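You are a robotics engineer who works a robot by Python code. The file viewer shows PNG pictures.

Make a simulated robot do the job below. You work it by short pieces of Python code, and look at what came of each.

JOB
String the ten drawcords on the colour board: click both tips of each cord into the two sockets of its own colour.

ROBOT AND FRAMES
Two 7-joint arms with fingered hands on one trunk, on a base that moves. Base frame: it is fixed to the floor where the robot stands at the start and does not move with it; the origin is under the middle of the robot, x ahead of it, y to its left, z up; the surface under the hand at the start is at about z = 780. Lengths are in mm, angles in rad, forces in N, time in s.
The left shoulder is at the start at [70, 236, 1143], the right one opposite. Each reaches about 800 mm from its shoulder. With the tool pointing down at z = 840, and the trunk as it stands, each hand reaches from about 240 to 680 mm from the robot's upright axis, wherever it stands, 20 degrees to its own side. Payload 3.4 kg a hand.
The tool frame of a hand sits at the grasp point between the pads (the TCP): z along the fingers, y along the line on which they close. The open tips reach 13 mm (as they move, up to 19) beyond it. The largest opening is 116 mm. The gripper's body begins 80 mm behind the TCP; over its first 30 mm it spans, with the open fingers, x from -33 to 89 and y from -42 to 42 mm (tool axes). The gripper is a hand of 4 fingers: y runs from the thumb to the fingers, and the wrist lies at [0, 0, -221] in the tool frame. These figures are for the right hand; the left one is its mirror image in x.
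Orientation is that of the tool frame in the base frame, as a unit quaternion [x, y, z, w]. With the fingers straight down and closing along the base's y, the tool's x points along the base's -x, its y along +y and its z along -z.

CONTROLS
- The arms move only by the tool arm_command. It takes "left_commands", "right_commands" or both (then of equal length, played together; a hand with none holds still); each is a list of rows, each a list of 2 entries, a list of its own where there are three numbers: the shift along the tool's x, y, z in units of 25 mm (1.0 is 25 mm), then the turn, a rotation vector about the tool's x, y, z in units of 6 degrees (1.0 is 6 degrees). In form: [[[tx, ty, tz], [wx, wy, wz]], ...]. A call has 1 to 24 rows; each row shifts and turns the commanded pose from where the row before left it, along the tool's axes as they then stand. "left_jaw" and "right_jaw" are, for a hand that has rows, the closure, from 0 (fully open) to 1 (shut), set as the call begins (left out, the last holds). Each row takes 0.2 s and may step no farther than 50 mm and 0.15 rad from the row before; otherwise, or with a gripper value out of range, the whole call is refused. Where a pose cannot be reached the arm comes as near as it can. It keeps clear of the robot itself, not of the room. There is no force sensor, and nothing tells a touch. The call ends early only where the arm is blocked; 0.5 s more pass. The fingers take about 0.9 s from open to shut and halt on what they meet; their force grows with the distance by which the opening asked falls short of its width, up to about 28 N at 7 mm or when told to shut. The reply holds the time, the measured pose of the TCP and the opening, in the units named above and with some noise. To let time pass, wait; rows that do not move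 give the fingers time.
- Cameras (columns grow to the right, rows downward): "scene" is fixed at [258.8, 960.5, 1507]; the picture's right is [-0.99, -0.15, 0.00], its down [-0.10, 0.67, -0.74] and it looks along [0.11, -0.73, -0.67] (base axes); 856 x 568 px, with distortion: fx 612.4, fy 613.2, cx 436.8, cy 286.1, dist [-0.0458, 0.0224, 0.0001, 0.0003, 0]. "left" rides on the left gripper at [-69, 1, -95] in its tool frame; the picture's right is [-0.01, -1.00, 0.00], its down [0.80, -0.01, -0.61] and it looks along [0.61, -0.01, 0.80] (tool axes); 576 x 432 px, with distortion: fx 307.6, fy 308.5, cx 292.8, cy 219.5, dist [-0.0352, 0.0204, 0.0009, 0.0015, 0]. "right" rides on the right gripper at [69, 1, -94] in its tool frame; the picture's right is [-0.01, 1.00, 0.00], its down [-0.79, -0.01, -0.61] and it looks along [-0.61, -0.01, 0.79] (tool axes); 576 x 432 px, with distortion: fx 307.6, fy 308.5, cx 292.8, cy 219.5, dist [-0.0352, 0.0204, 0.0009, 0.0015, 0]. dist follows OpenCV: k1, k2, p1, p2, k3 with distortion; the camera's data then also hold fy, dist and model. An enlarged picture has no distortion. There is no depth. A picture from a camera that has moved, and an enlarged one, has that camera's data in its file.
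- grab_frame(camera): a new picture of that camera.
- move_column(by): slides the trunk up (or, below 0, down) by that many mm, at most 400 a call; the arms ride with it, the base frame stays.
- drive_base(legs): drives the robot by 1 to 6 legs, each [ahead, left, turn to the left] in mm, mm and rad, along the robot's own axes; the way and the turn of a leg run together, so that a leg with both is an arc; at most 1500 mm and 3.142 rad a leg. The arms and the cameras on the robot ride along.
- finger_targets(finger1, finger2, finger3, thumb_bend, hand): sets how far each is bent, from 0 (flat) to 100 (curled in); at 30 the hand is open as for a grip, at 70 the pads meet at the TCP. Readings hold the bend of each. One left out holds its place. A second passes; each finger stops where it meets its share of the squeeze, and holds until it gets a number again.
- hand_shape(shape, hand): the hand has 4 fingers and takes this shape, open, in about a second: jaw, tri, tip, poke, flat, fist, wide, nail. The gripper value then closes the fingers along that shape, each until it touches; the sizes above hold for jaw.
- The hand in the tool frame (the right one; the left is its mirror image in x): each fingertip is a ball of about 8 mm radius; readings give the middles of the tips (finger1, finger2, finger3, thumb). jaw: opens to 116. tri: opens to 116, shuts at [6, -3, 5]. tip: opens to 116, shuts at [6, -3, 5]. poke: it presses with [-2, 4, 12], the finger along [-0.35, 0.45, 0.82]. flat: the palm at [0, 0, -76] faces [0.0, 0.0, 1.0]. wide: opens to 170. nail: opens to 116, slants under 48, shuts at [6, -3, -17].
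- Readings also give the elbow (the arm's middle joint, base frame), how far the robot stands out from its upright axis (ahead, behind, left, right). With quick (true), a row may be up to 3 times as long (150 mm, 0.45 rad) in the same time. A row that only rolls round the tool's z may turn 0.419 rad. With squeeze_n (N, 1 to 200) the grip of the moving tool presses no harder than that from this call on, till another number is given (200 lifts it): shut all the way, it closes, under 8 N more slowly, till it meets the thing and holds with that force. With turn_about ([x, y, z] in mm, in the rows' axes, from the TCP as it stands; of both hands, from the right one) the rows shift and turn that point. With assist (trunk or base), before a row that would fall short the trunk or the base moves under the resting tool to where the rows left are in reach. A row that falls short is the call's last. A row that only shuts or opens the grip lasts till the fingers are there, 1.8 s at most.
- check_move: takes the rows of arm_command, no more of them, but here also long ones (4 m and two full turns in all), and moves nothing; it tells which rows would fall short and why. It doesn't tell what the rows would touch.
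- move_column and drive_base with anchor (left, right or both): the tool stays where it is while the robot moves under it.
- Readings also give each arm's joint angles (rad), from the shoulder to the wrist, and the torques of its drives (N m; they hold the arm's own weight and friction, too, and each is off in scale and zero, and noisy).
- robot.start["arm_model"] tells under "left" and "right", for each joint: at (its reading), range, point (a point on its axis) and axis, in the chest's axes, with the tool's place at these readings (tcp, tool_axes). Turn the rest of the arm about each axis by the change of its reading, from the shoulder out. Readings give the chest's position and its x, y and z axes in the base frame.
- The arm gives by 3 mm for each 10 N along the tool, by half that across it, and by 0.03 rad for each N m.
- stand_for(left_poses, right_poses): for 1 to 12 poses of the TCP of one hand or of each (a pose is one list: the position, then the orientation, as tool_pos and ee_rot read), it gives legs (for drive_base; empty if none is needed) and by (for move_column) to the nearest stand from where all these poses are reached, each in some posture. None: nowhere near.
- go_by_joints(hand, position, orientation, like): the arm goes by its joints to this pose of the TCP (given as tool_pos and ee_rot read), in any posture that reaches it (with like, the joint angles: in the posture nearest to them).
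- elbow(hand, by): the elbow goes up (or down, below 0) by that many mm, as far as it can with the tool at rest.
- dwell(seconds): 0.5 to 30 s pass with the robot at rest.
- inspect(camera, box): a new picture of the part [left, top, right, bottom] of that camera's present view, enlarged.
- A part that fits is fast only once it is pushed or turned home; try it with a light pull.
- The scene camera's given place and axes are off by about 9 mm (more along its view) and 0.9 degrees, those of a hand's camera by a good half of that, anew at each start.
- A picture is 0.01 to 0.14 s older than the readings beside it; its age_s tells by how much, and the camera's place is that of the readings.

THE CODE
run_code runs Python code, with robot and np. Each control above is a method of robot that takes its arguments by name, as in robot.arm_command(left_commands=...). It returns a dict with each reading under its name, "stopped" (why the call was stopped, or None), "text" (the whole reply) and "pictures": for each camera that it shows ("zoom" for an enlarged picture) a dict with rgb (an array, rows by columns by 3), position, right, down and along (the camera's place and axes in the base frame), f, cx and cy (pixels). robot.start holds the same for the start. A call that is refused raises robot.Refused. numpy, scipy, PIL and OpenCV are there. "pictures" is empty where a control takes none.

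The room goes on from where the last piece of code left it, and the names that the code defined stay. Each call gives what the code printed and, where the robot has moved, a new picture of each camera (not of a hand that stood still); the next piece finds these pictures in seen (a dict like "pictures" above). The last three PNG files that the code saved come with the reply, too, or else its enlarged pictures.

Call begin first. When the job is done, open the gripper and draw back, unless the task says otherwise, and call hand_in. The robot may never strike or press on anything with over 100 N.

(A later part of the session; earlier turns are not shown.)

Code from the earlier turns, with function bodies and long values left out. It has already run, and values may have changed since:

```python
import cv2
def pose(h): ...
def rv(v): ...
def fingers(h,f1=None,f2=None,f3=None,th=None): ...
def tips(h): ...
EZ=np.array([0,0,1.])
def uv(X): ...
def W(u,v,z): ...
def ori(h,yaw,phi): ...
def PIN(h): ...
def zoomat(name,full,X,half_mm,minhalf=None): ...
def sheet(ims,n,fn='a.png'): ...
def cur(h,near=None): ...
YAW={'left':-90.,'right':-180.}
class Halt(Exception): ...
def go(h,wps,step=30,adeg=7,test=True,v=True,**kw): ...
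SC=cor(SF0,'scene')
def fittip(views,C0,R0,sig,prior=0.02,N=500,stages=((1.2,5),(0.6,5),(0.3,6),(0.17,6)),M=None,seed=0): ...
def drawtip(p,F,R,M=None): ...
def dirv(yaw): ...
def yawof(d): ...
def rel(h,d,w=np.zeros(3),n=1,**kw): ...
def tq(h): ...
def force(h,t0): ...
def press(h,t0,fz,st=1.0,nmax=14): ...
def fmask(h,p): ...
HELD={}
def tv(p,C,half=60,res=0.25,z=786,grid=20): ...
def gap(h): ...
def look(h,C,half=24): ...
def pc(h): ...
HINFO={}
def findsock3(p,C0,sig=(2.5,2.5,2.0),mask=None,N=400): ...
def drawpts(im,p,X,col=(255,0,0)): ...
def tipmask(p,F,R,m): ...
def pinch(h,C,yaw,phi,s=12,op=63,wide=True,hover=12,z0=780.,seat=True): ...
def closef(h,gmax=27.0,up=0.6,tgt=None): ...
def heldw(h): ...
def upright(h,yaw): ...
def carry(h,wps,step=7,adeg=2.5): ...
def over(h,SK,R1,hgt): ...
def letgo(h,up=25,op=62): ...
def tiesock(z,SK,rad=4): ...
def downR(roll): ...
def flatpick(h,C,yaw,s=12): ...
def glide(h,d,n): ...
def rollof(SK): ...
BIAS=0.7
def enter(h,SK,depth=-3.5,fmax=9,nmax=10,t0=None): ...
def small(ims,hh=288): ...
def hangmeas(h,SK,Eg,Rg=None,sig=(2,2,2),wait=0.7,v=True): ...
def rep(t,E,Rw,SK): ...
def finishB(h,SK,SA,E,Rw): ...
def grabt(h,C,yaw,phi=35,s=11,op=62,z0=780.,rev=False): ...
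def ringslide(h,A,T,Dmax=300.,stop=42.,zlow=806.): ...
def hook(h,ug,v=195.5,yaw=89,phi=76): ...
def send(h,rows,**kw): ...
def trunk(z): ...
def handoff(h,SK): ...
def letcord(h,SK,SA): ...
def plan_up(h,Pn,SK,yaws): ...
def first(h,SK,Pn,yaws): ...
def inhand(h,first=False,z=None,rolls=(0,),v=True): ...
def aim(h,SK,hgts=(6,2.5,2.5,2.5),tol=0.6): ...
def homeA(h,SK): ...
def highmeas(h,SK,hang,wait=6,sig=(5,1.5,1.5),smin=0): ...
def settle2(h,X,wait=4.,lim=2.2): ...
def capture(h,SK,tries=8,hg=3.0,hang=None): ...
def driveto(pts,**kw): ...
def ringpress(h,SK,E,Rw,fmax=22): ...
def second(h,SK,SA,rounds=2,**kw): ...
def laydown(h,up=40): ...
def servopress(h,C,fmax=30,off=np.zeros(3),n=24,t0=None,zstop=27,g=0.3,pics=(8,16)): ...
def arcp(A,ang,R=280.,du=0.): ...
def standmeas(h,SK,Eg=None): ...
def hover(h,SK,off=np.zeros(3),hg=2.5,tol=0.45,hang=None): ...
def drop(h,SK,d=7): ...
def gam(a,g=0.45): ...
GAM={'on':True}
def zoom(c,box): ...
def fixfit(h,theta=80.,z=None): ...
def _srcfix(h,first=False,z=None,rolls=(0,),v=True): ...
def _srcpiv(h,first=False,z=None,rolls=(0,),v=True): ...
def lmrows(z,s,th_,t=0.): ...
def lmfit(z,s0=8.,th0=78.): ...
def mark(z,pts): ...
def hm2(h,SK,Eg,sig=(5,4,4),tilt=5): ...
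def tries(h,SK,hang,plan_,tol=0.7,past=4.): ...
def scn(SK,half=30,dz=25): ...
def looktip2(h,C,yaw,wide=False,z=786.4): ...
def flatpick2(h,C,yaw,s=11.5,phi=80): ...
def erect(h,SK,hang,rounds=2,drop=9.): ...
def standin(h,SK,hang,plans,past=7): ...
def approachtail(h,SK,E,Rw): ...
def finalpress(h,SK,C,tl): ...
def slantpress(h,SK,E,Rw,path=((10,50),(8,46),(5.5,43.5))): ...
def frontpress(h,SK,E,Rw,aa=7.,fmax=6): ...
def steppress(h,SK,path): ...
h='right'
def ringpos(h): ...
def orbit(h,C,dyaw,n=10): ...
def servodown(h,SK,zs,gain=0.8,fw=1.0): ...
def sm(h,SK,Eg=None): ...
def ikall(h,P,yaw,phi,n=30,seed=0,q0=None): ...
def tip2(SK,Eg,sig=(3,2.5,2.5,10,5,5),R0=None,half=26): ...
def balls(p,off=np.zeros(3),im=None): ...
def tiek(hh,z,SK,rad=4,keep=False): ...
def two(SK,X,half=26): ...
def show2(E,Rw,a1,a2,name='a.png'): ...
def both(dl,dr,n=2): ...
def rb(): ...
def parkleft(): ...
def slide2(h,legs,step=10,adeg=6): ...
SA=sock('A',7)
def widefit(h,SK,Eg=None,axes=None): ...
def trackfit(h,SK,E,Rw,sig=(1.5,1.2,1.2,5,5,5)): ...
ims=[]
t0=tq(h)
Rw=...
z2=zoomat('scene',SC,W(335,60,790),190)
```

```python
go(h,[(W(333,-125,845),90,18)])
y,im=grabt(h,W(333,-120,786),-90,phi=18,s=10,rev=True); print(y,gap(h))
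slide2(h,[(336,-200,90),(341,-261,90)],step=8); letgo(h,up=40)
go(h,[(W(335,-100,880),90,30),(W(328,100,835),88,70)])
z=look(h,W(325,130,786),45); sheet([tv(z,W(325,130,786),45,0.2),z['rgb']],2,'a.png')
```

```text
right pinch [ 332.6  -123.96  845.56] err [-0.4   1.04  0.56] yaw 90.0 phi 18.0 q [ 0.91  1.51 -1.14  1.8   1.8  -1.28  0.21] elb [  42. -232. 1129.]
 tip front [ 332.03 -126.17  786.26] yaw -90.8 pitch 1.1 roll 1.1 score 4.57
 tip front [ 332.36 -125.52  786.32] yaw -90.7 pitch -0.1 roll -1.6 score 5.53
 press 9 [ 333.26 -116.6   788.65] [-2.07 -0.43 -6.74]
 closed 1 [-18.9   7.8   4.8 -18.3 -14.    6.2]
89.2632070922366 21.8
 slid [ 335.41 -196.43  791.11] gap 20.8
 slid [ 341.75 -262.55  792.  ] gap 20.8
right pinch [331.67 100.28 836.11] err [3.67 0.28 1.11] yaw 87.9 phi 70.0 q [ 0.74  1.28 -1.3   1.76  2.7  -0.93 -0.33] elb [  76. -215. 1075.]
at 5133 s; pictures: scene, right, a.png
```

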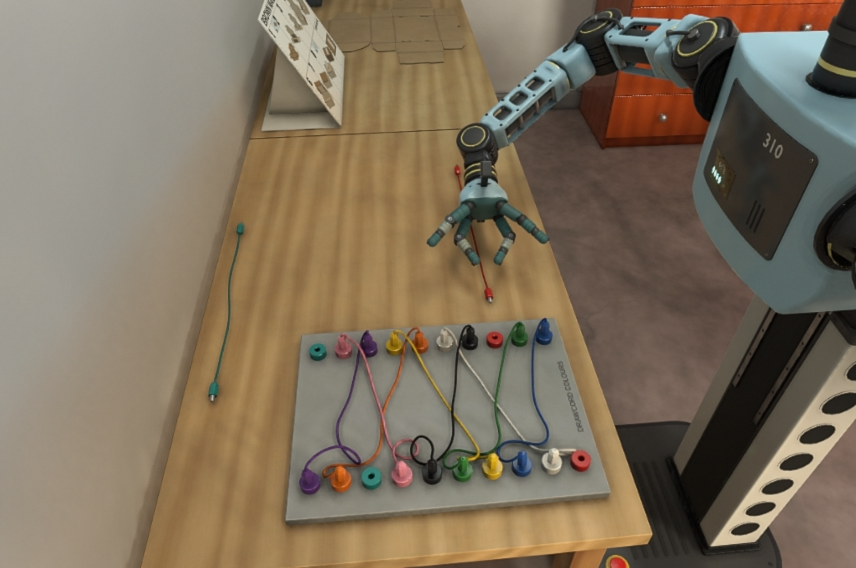

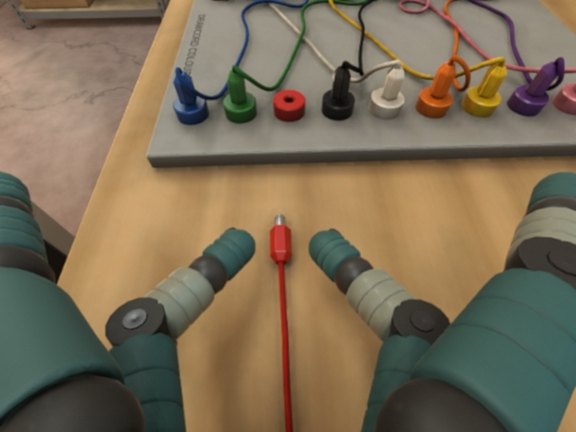

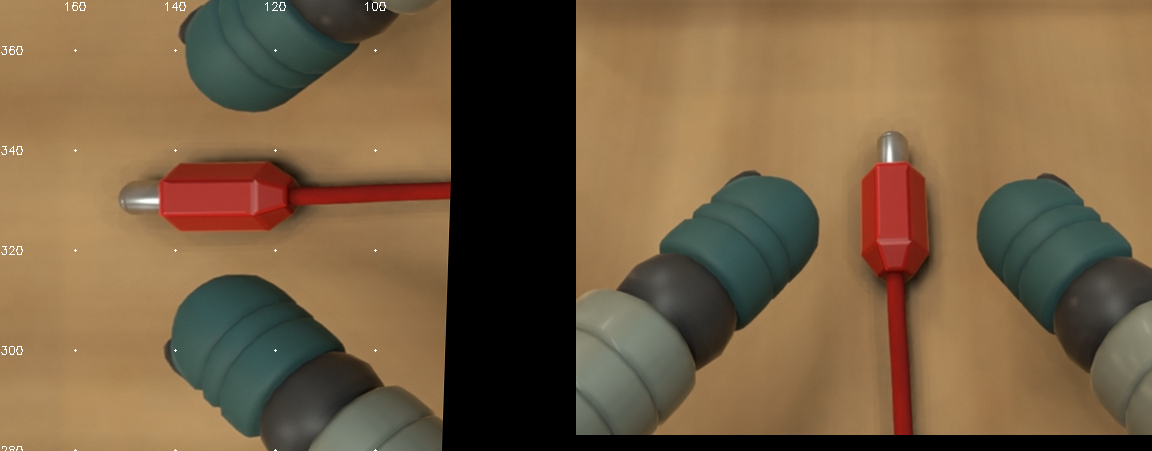

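```python
def fit2(h,SK,sig=(1.2,0.8,1.0,3,2.5,2.5),seeds=2,upd_=True):
    F,Rw=heldw(h); X=(F+SK)/2+3*EZ
    z=look(h,X,max(25,(F[2]-SK[2])/2+17)); z['mask']=fmask(h,z)
    C,scs,Pm=findsock3(z,SK,mask=tipmask(z,F,Rw,z['mask']))
    a2,o2,s2=tiesock(zoomat('scene',SC,X,30),SK,1.0); a2=dict(a2); a2['position']=a2['position']+(C-SK); best=None
    for k in range(seeds):
        o=fittip([z,a2],F-10*Rw[:,0],Rw,list(sig),prior=0.03,N=250,stages=((0.7,3),(0.4,4),(0.2,5)),seed=k)
        if best is None or o[2]>best[2]: best=o
    F2,R2,sc,mu=best; E=F2+10*R2[:,0]; E0=F+10*Rw[:,0]
    print(' pin-hole',uv(E-C),'axis',uv(R2[:,0])[:2],'sc %.2f'%sc,'| held says',uv(E0-C),uv(Rw[:,0])[:2],'tie',uv(C-SK)[:2],'gap %.1f'%gap(h))
    return E,C,F2,R2,[drawpts(drawtip(z,F2,R2),z,C+Pm),drawtip(a2,F2,R2)]
def sethold(h,F,Rw): P,R=pose(h); HELD[h]=(R.T@(F-P),R.T@Rw)
def raise_over(h,SK,Pn,yaws):
    via,yw=plan_up(h,Pn,SK,yaws)
    carry(h,[(Pn,ori(h,*v_)) for v_ in via]+[(Pn,upright(h,yw))],step=6,adeg=2.2); YAW[h]=yw
    if gap(h)<20: raise Halt('lost')
    R1=upright(h,yw); Pu=Pn+(848-Pn[2])*EZ; Po=over(h,SK,R1,10); Pm=Po.copy(); Pm[2]=max(848,Po[2])
    carry(h,[(Pu,R1),(Pm,R1),(Po,R1)],step=7,adeg=2)
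im=flatpick(h,W(331,130,786),90,s=11); print(tips(h)[1:3].ravel())
if abs(HINFO['t'])<1.5:
    raise_over(h,SA,W(332,122,814),(45,135,165))
    GAM['on']=True
    E,C,F2,R2,ims=fit2(h,SA); sheet(ims,2,'a.png')
else: sheet([im],1,'a.png')
```

```text
tip front [330.67 140.54 785.13] yaw 90.7 pitch -1.1 roll -0.6 score 4.94
 tip front [330.16 141.18 783.99] yaw 90.5 pitch -1.4 roll -0.2 score 4.93
 press 7 [330.98 131.13 786.41] [-2.49 -1.93 -7.31]
 fine [0.65 0.66] closed [-19.8  13.7   6.1 -18.9 -13.5   8.2] [-1.41 -1.22 -1.41]
 press 3 [331.2  131.35 786.51] [  0.6    1.18 -11.55]
 held: s -11.1 t 2.3 theta 79.6 roll -0.2 gap 26.7
Traceback (most recent call last):
  File "code348", line 19, in <module>
    im=flatpick(h,W(331,130,786),90,s=11); print(tips(h)[1:3].ravel())
  File "code126", line 6, in flatpick
    if gap(h)<20 or abs(HINFO['t'])>2.0: sheet([im,im2],2); raise Halt('poor grip')
                                                            ^^^^^^^^^^^^^^^^^^^^^^^
Halt: poor grip
at 5146 s; pictures: scene, right, a.png
```

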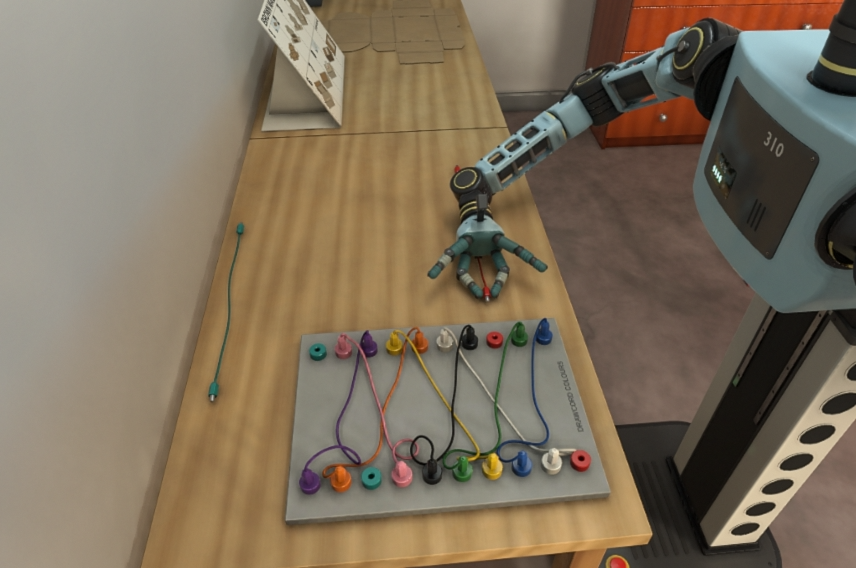

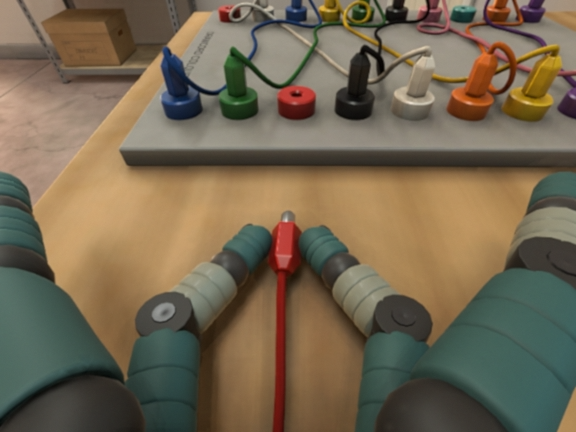

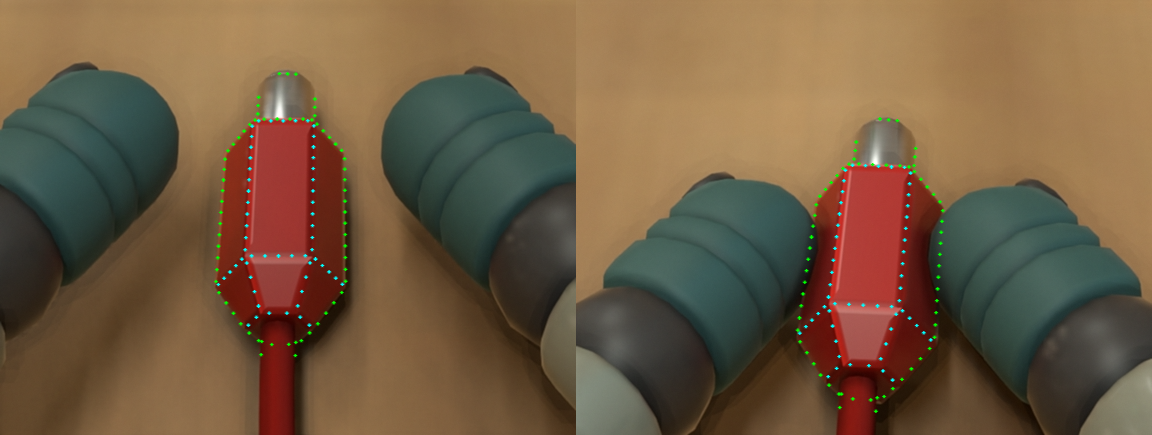

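```python
F,Rw=heldw(h); Cc=F-10*Rw[:,0]; yy=yawof(Rw[:,0])
laydown(h,up=14)
y,im,t0=pinch(h,Cc,yy,80,s=11,seat=False)
if gap(h)>27: closef(h)
rel(h,-0.8*EZ); f=press(h,t0,14,1.0); rel(h,(-f[2]/3.3-1.5)*EZ); rel(h,7*EZ,n=3)
F,Rw,im2=inhand(h,True); print(tips(h)[1:3].ravel(),HINFO['side']); sheet([im,im2],2,'a.png')
```

```text
press 6 [331.23 131.19 786.81] [-0.39  0.92 -6.7 ]
 tip front [333.59 141.67 786.13] yaw 93.0 pitch -0.1 roll -0.3 score 4.74
 tip front [332.93 142.17 786.09] yaw 93.6 pitch -0.8 roll 1.2 score 4.89
 press 5 [333.16 129.96 785.91] [-0.44 -0.31 -7.79]
 fine [0.61 0.07] closed [-18.9  14.6   6.6 -19.1 -15.3   5.9] [-1.25 -0.27 -2.69]
 closed 0 [-19.3  11.9   5.9 -19.1 -12.6   7.1]
 press 4 [333.47 131.67 785.81] [ -0.81   1.54 -17.66]
 held: s -9.7 t 0.8 theta 79.9 roll -2.1 gap 24.5
[-19.3  11.9   5.9 -19.1 -12.6   7.1] 3.3464409941967044
at 5164 s; pictures: scene, a.png
```

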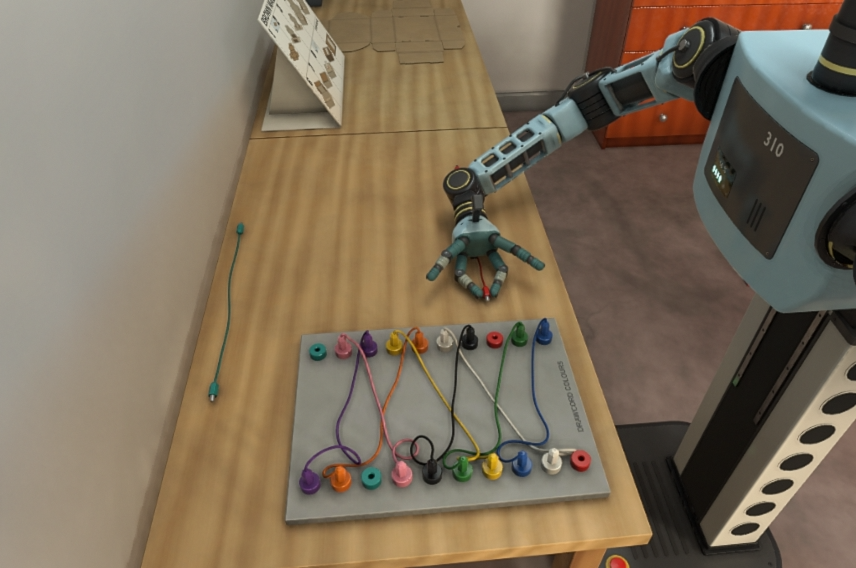

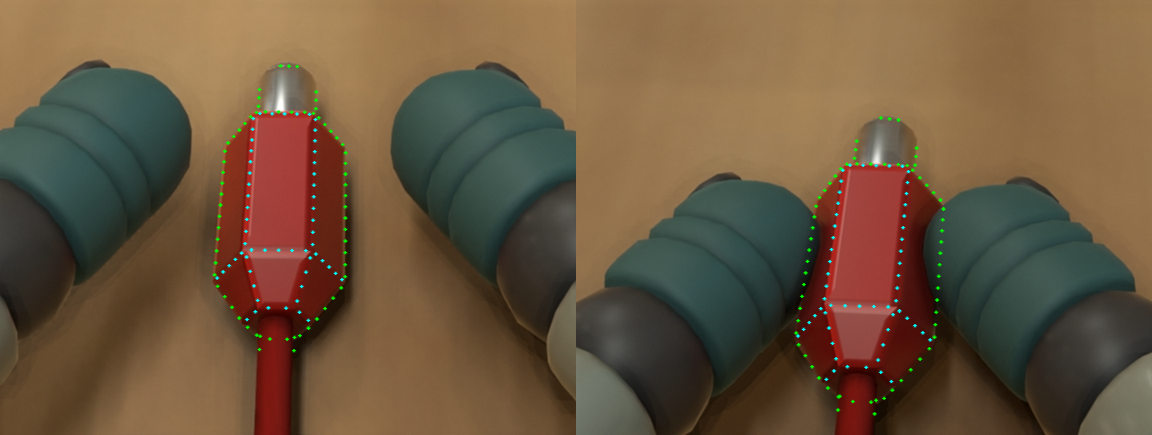

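```python
raise_over(h,SA,W(332,122,814),(45,135,165))
GAM['on']=True
E,C,F2,R2,ims=fit2(h,SA); sheet(ims,2,'a.png')
```

```text
way [(45, 20)] 45
 at [332.25 123.53 813.4 ] q [ 1.04  0.63 -1.29  1.76  1.25 -1.75  1.86] gap 23.8
 at [336.6  248.42 838.41] q [ 1.17  0.23 -1.38  1.49  1.3  -1.76  2.01] gap 23.8
 pin-hole [-3.58  0.48 11.76] axis [-0.    0.02] sc 3.55 | held says [-0.97  1.56 11.71] [ 0. -0.] tie [-0.67 -2.  ] gap 23.8
at 5182 s; pictures: scene, right, a.png
```

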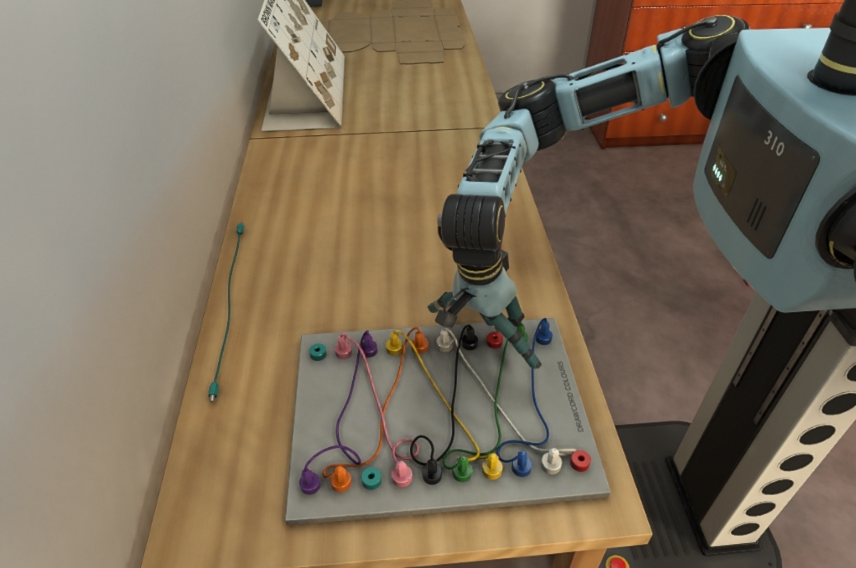

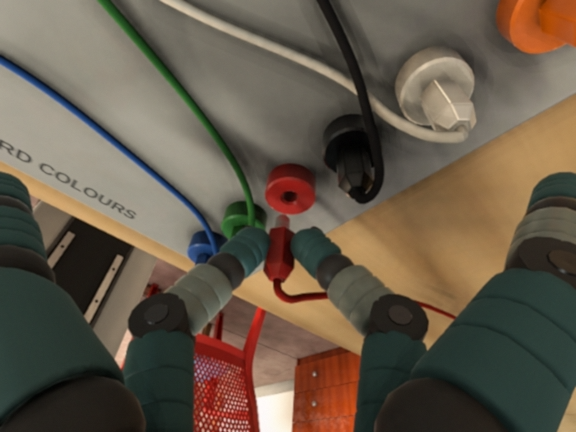

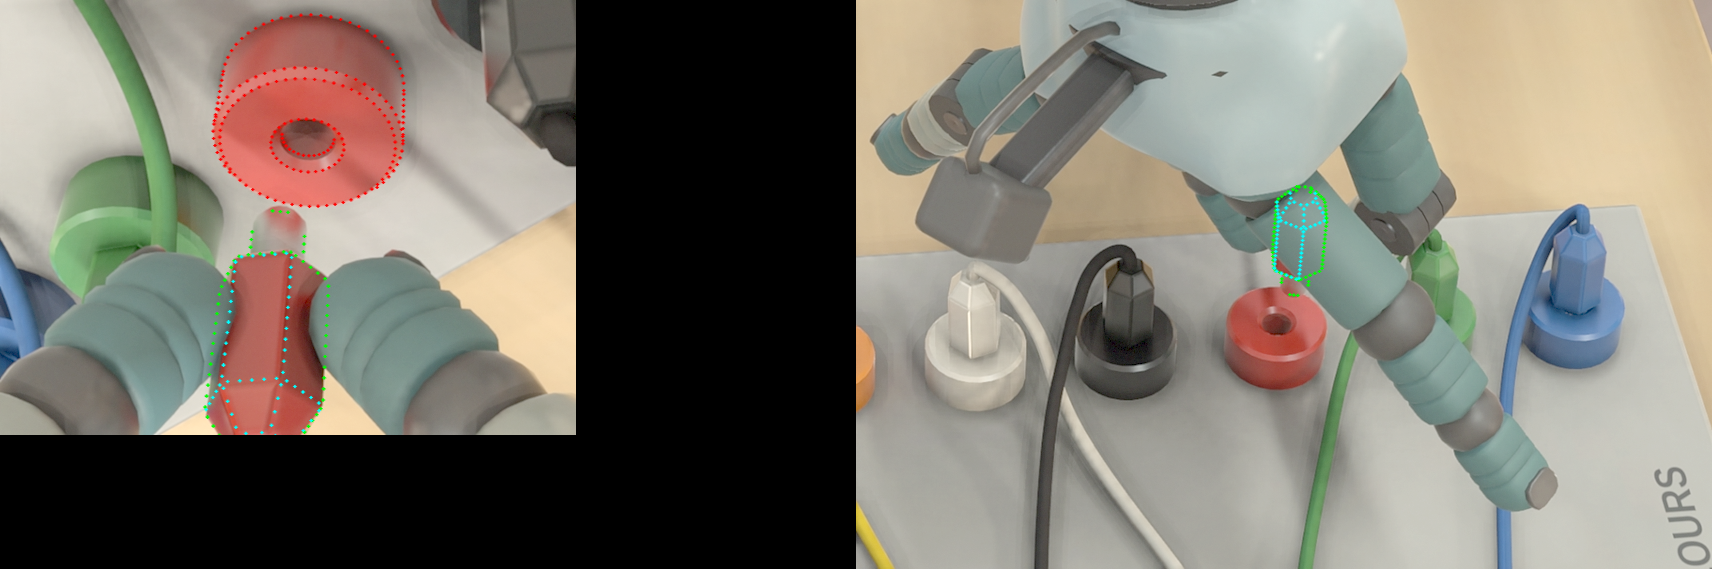

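```python
sethold(h,F2+W(0.7,0.3,0)-W(0,0,0),R2); F,Rw=heldw(h); E=F+10*Rw[:,0]
rel(h,C+2.2*EZ-E,n=3)
E,C,F2,R2,ims=fit2(h,SA,sig=(0.8,0.6,0.8,2,2,2)); sheet(ims,2,'a.png')
```

```text
pin-hole [-0.68  0.7   1.87] axis [0.03 0.05] sc 4.21 | held says [-0.53  0.58  2.04] [-0.    0.03] tie [-0.32 -1.8 ] gap 23.8
at 5183 s; pictures: scene, right, a.png
```

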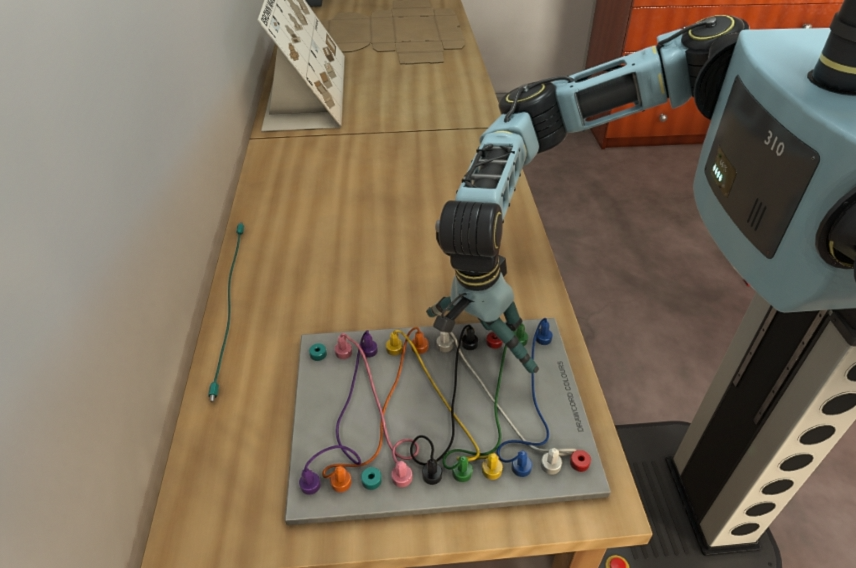

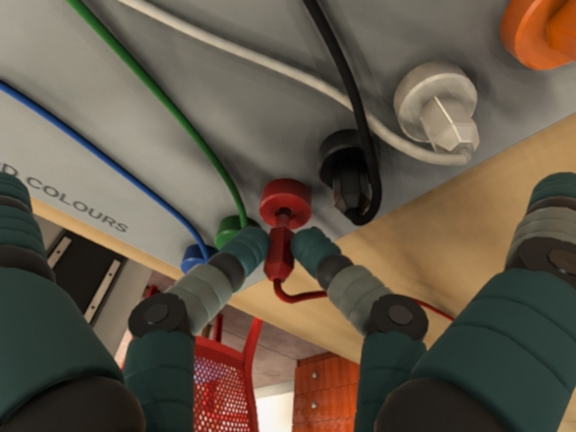

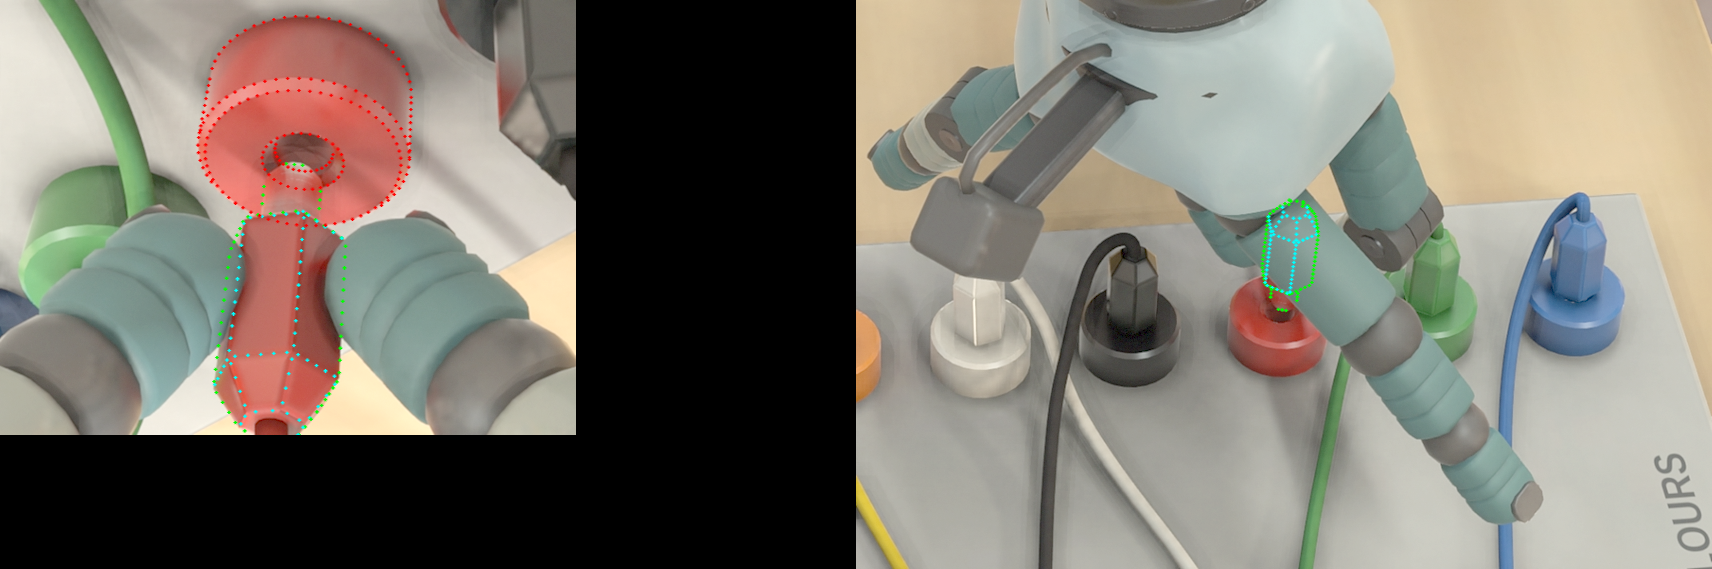

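```python
sethold(h,F2,R2); a=dirv(YAW[h])
rel(h,W(0.7,-0.7,0)-W(0,0,0)-0.2*a-0.8*EZ,n=2); t0=tq(h); out=[]
for k in range(7):
    rel(h,-1.4*EZ); f=force(h,t0)
    E,C,F2,R2,ims=fit2(h,SA,sig=(0.8,0.6,0.8,2,2,2),seeds=1); print('   f',f.round(1)); sethold(h,F2,R2); out.append(ims[0])
    if gap(h)<20 or -f[2]>7 or (E-C)[2]<-4.2 or R2[2,0]>-0.985: break
sheet(small(out[-4:]),4,'a.png')
```

```text
pin-hole [ 1.27  1.47 -1.54] axis [0.05 0.12] sc 2.35 | held says [ 0.   -0.36 -0.47] [0.03 0.05] tie [-1.4  -1.47] gap 14.6
   f [-0.1  1.3 -0.5]
at 5184 s; pictures: scene, a.png
```

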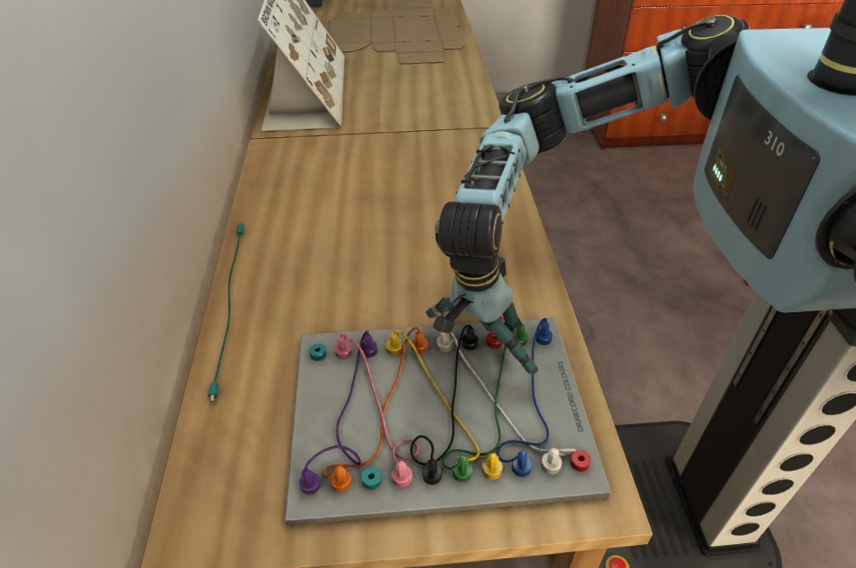

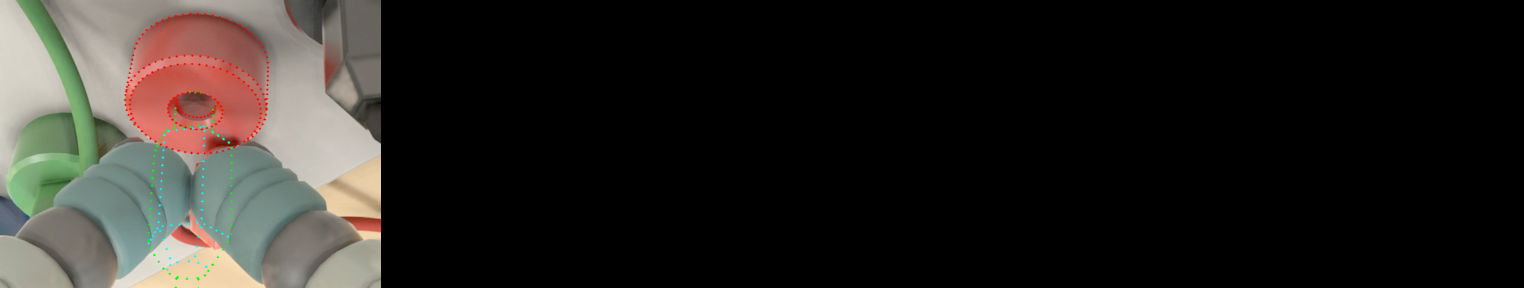

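```python
GAM['on']=False
fingers(h,f2=62,f3=62); rel(h,50*EZ,n=4)
go(h,[(W(335,150,890),80,10),(W(335,-40,880),90,20)])
z2=zoomat('scene',SC,W(335,60,790),190); sheet([tv(z2,W(335,60,786),210,0.5,786,40)],1,'a.png')
```

```text
right pinch [335.   -40.53 880.21] err [ 0.   -0.53  0.21] yaw 90.1 phi 19.9 q [ 1.    1.43 -1.13  1.98  1.76 -1.32  0.47] elb [  62. -228. 1128.]
at 5189 s; pictures: scene, right, a.png
```

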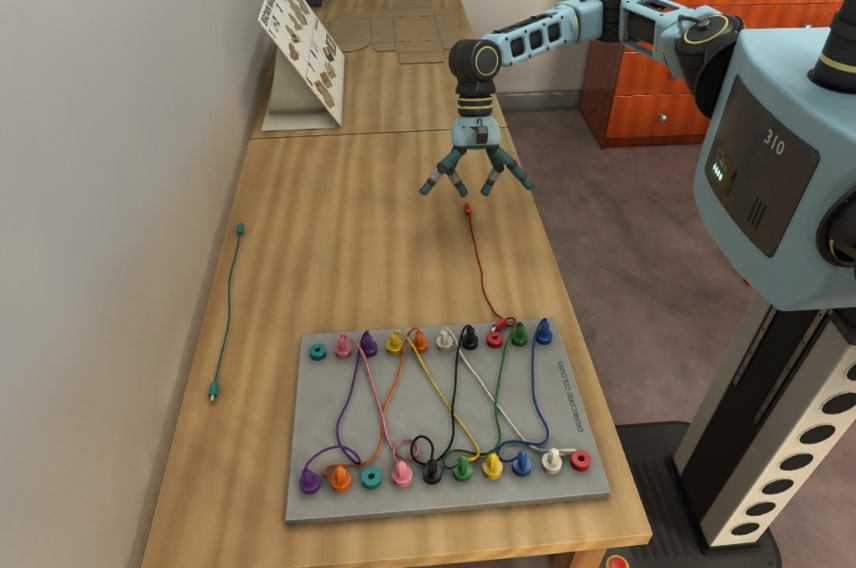

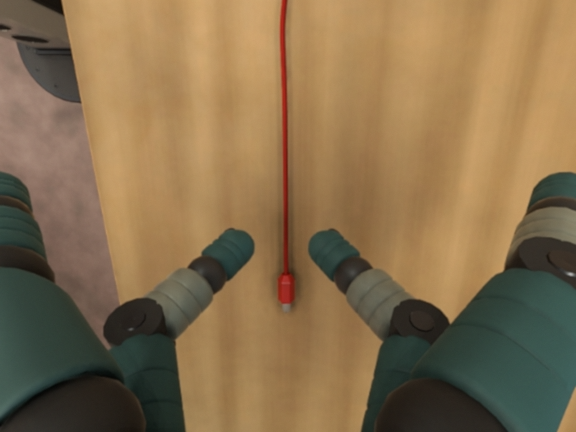

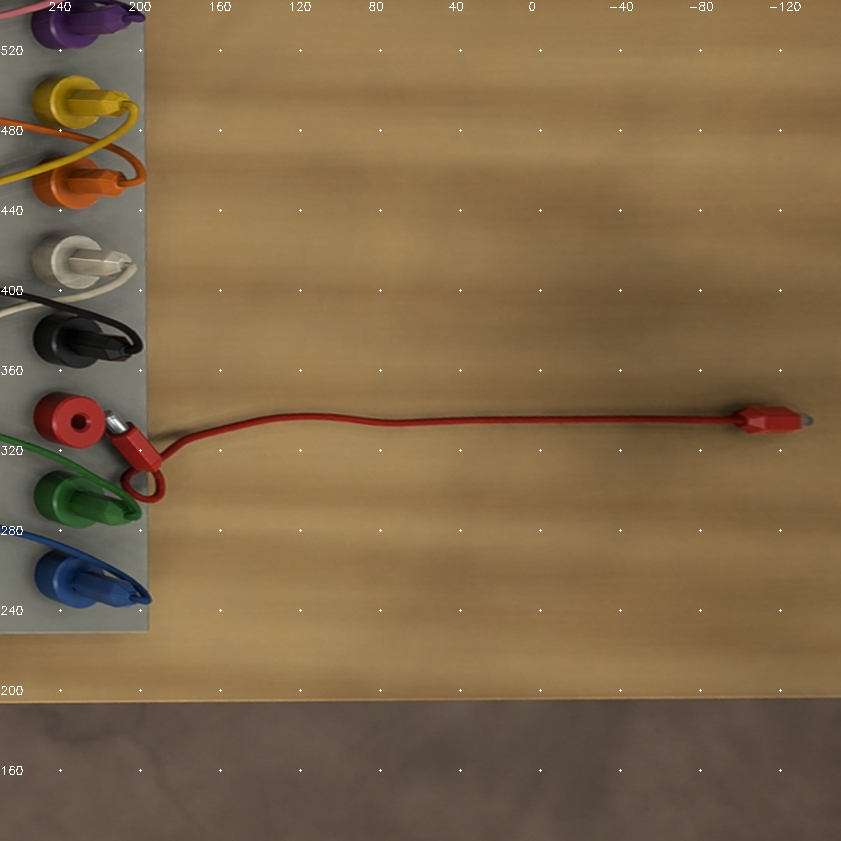

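```python
go(h,[(W(335,-122,845),90,18)])
y,im=grabt(h,W(335,-117,786),-90,phi=18,s=10,rev=True); print(y,gap(h))
slide2(h,[(337,-200,90),(341,-261,90)],step=8)
z2=zoomat('scene',SC,W(335,140,790),80); sheet([tv(z2,W(335,140,786),80,0.25,786,20)],1,'a.png')
```

```text
right pinch [ 334.75 -121.75  843.98] err [-0.25  0.25 -1.02] yaw 89.9 phi 17.9 q [ 0.92  1.5  -1.15  1.79  1.79 -1.28  0.21] elb [  43. -230. 1129.]
 tip front [ 334.85 -124.97  786.08] yaw -90.2 pitch 0.4 roll 3.6 score 4.67
 tip front [ 335.67 -124.14  786.48] yaw -89.8 pitch -0.3 roll -1.2 score 5.36
 press 7 [ 335.75 -113.67  790.24] [ 0.91  0.92 -8.32]
 closed 0 [-18.2  14.4   5.2 -20.   -8.5   5.4]
90.16003393503729 22.9
 slid [ 339.44 -198.7   792.13] gap 26.7
 slid [ 337.8  -261.12  791.56] gap 23.3
at 5205 s; pictures: scene, right, a.png
```

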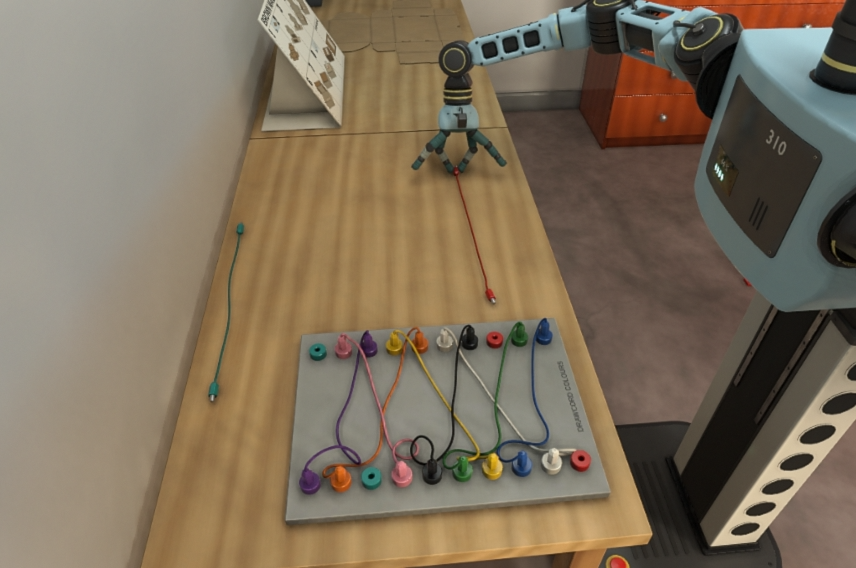

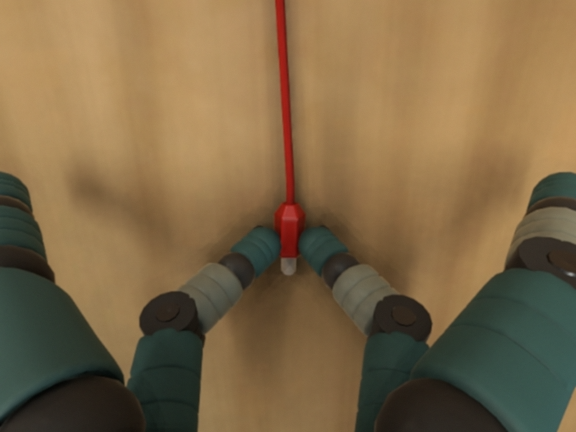

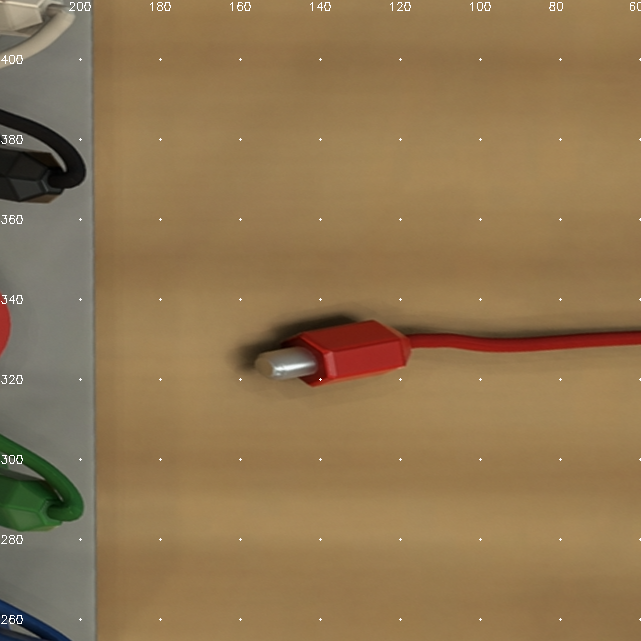

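```python
letgo(h,up=40)
go(h,[(W(335,-100,880),90,30),(W(330,100,835),98,70)])
y,im,t0=pinch(h,W(326,135,786),100,80,s=11,seat=False)
if gap(h)>27.5: closef(h)
rel(h,-0.8*EZ); f=press(h,t0,11,1.0); rel(h,(-f[2]/3.3-1.2)*EZ); rel(h,7*EZ,n=3)
F,Rw,im2=inhand(h,True); print(tips(h)[1:3].ravel(),HINFO['side']); sheet([im,im2],2,'a.png')
```

```text
right pinch [327.7  102.34 835.12] err [-2.3   2.34  0.12] yaw 98.2 phi 69.8 q [ 0.68  1.15 -1.14  1.61  2.54 -1.17 -0.28] elb [  94. -199. 1051.]
 tip front [325.35 143.82 786.19] yaw 100.3 pitch 0.2 roll -4.2 score 4.71
 tip front [325.42 143.76 785.77] yaw 100.4 pitch 0.3 roll -2.1 score 5.03
 press 4 [327.99 133.48 786.51] [-0.04  1.01 -7.06]
 fine [-0.49 -0.31] closed [-18.5  10.9   8.4 -19.6 -14.5   7.2] [-2.17 -0.82 -1.89]
 press 3 [327.45 134.24 785.11] [ -1.08  -0.28 -11.19]
 held: s -11.8 t 2.3 theta 79.5 roll -1.6 gap 25.6
[-18.5  10.    8.  -19.  -15.6   7.3] -2.5215985577570557
at 5222 s; pictures: scene, right, a.png
```

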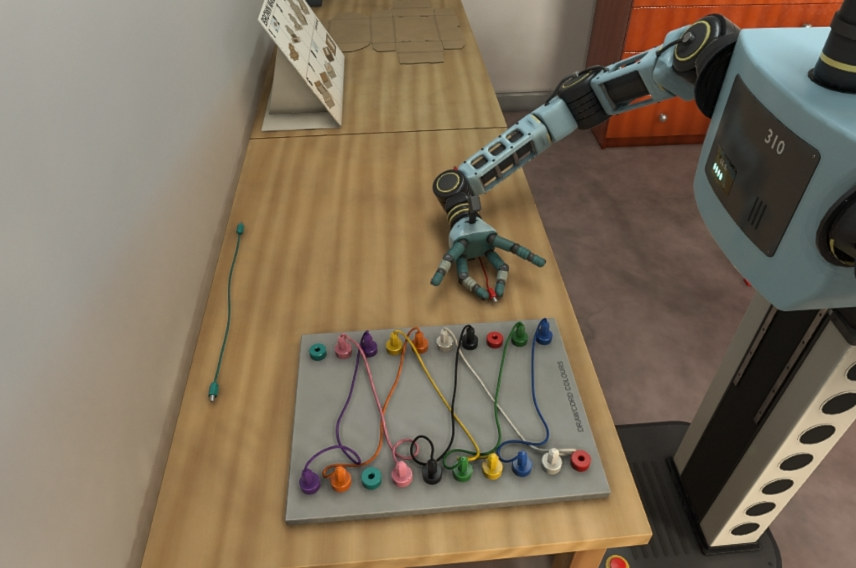

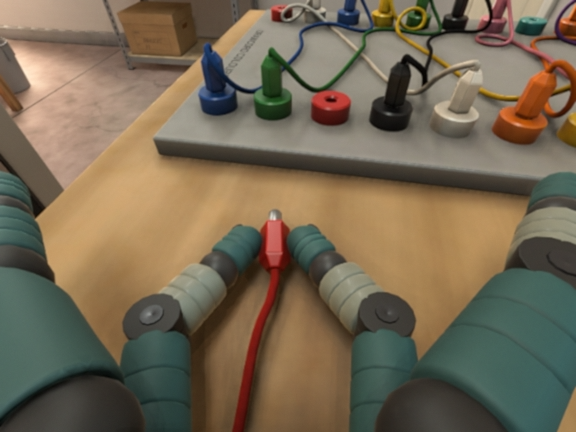

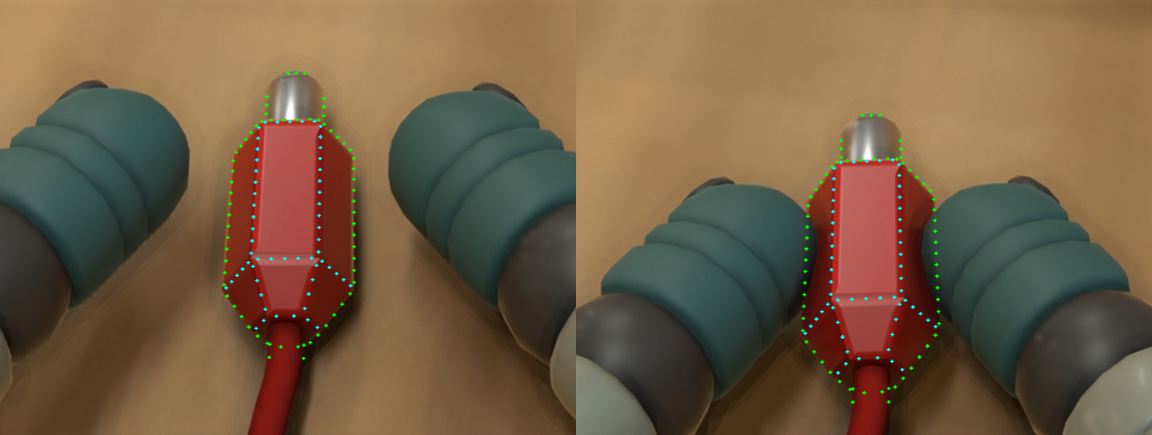

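```python
Pn=cur(h)[0]; R90=ori(h,90,80)
def ringgoal(h,X,R): return X-R@(pc(h)-PIN(h))
X=SA-10.5*dirv(90)+11*EZ
carry(h,[(Pn+(819-Pn[2])*EZ,pose(h)[1]),(ringgoal(h,X-45*dirv(90)+2*EZ,R90),R90),(ringgoal(h,X,R90),R90)],step=7,adeg=2)
BOX=[232,205,328,277]
def fixedzoom(): return zoom(h,BOX)['rgb']
z=look(h,SA+5*EZ,28); F,Rw=heldw(h); z['mask']=fmask(h,z); C,scs,Pm=findsock3(z,SA,mask=tipmask(z,F,Rw,z['mask'])); print(uv(C-SA),uv(ringpos(h)-C),gap(h))
z2=zoomat('scene',SC,SA+8*EZ,28)
sheet([drawpts(z['rgb'].copy(),z,C+Pm),fixedzoom(),cv2.resize(z2['rgb'],(576,382))],3,'a.png')
```

```text
at [340.36 233.47 817.9 ] q [ 0.45  0.84 -0.98  1.64  2.44 -0.87 -0.22] gap 25.6
[ 3.3  -8.62  0.31] [-3.68 -2.3  11.04] 25.6
at 5227 s; pictures: scene, right, a.png
```

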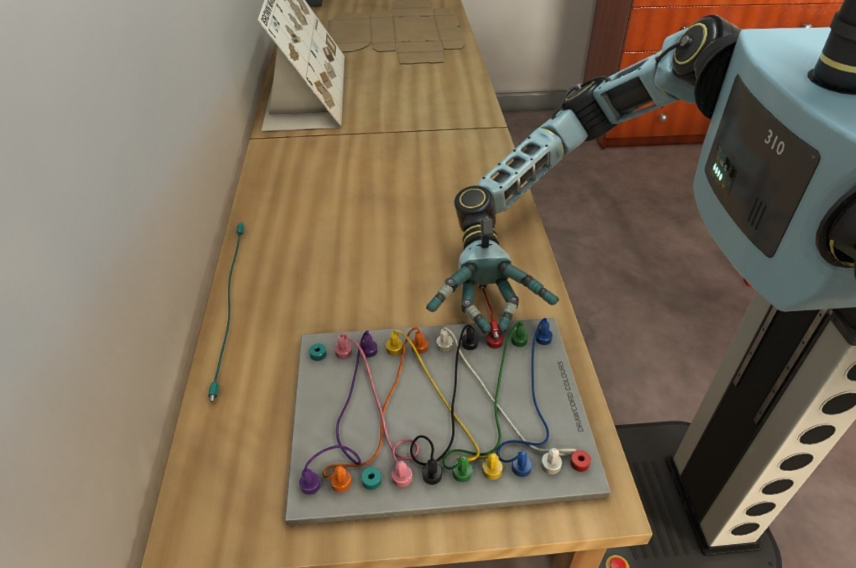

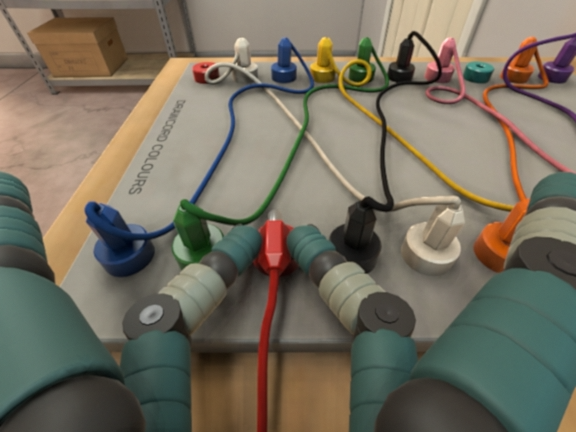

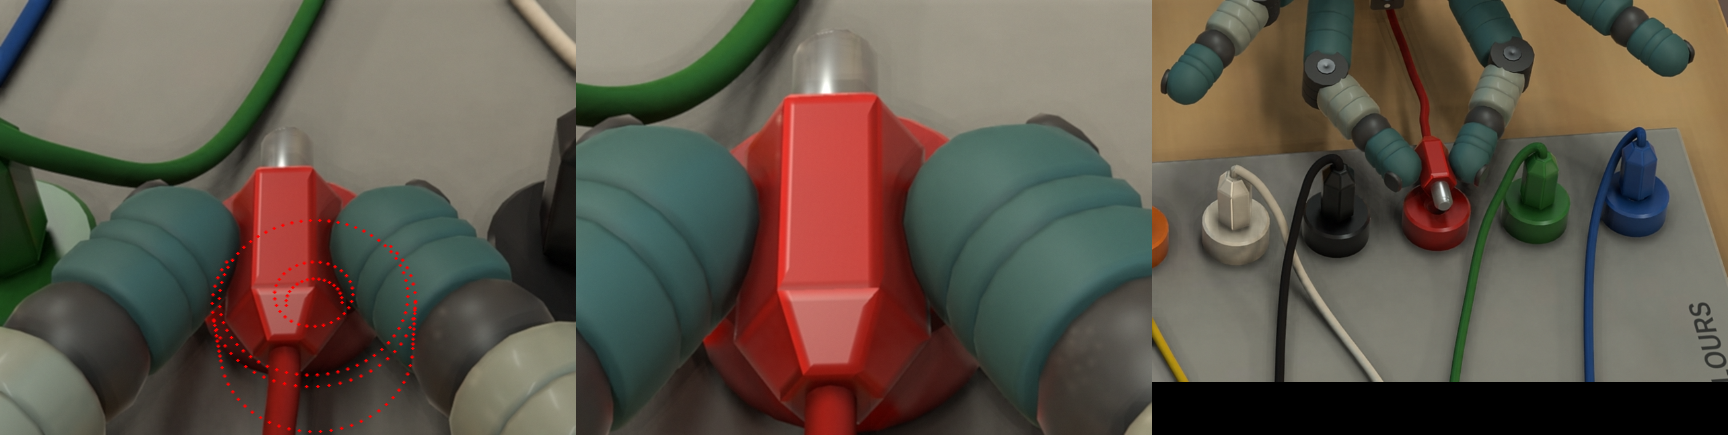

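```python
def tshift(ref,im,roi=(80,395,200,312)):
    y0,y1,x0,x1=roi; g=lambda a:cv2.GaussianBlur(a[...,1].astype(np.float32),(0,0),1.5)
    m=cv2.matchTemplate(g(im),g(ref)[y0:y1,x0:x1],cv2.TM_CCOEFF_NORMED); _,s,_,(x,y)=cv2.minMaxLoc(m); return x-x0,y-y0,s
ref=fixedzoom(); ims=[ref]; rel(h,-1.5*EZ); t0=tq(h)
for k in range(10):
    rel(h,-0.9*EZ); f=force(h,t0); im=fixedzoom(); dx,dy,s=tshift(ref,im)
    print(uv(ringpos(h)-SA).round(1),f.round(1),dx,dy,'%.2f'%s,'gap %.1f'%gap(h),tips(h)[1:3,0])
    if dy<=-17 or -f[2]>14 or gap(h)<20: break
ims.append(im); sheet(ims,2,'a.png')
```

```text
[ 0.1 -9.7  8.5] [ 0.5 -0.   0.7] 0 0 1.00 gap 25.6 [-18.5 -19. ]
[ 1.6 -9.1  8.3] [-0.2 -0.8  0.4] 0 0 1.00 gap 25.6 [-18.5 -19. ]
[  0.1 -10.2   6.3] [ 0.1  0.3 -0.2] 0 0 0.99 gap 25.6 [-18.5 -19. ]
[  0.6 -10.3   6. ] [ 1.  -0.2 -0.2] -2 -2 0.98 gap 25.6 [-18.5 -19. ]
[  0.1 -10.7   5.7] [ 0.1 -0.3 -3. ] -5 -6 0.98 gap 26.4 [-18.5 -18. ]
[  0.1 -10.7   5.5] [-0.2 -0.2 -3.7] -5 -8 0.98 gap 26.4 [-18.5 -18. ]
[ -0.2 -10.8   3.6] [-0.1 -0.2 -3.8] -5 -20 0.98 gap 26.4 [-18.5 -18. ]
at 5231 s; pictures: scene, right, a.png
```

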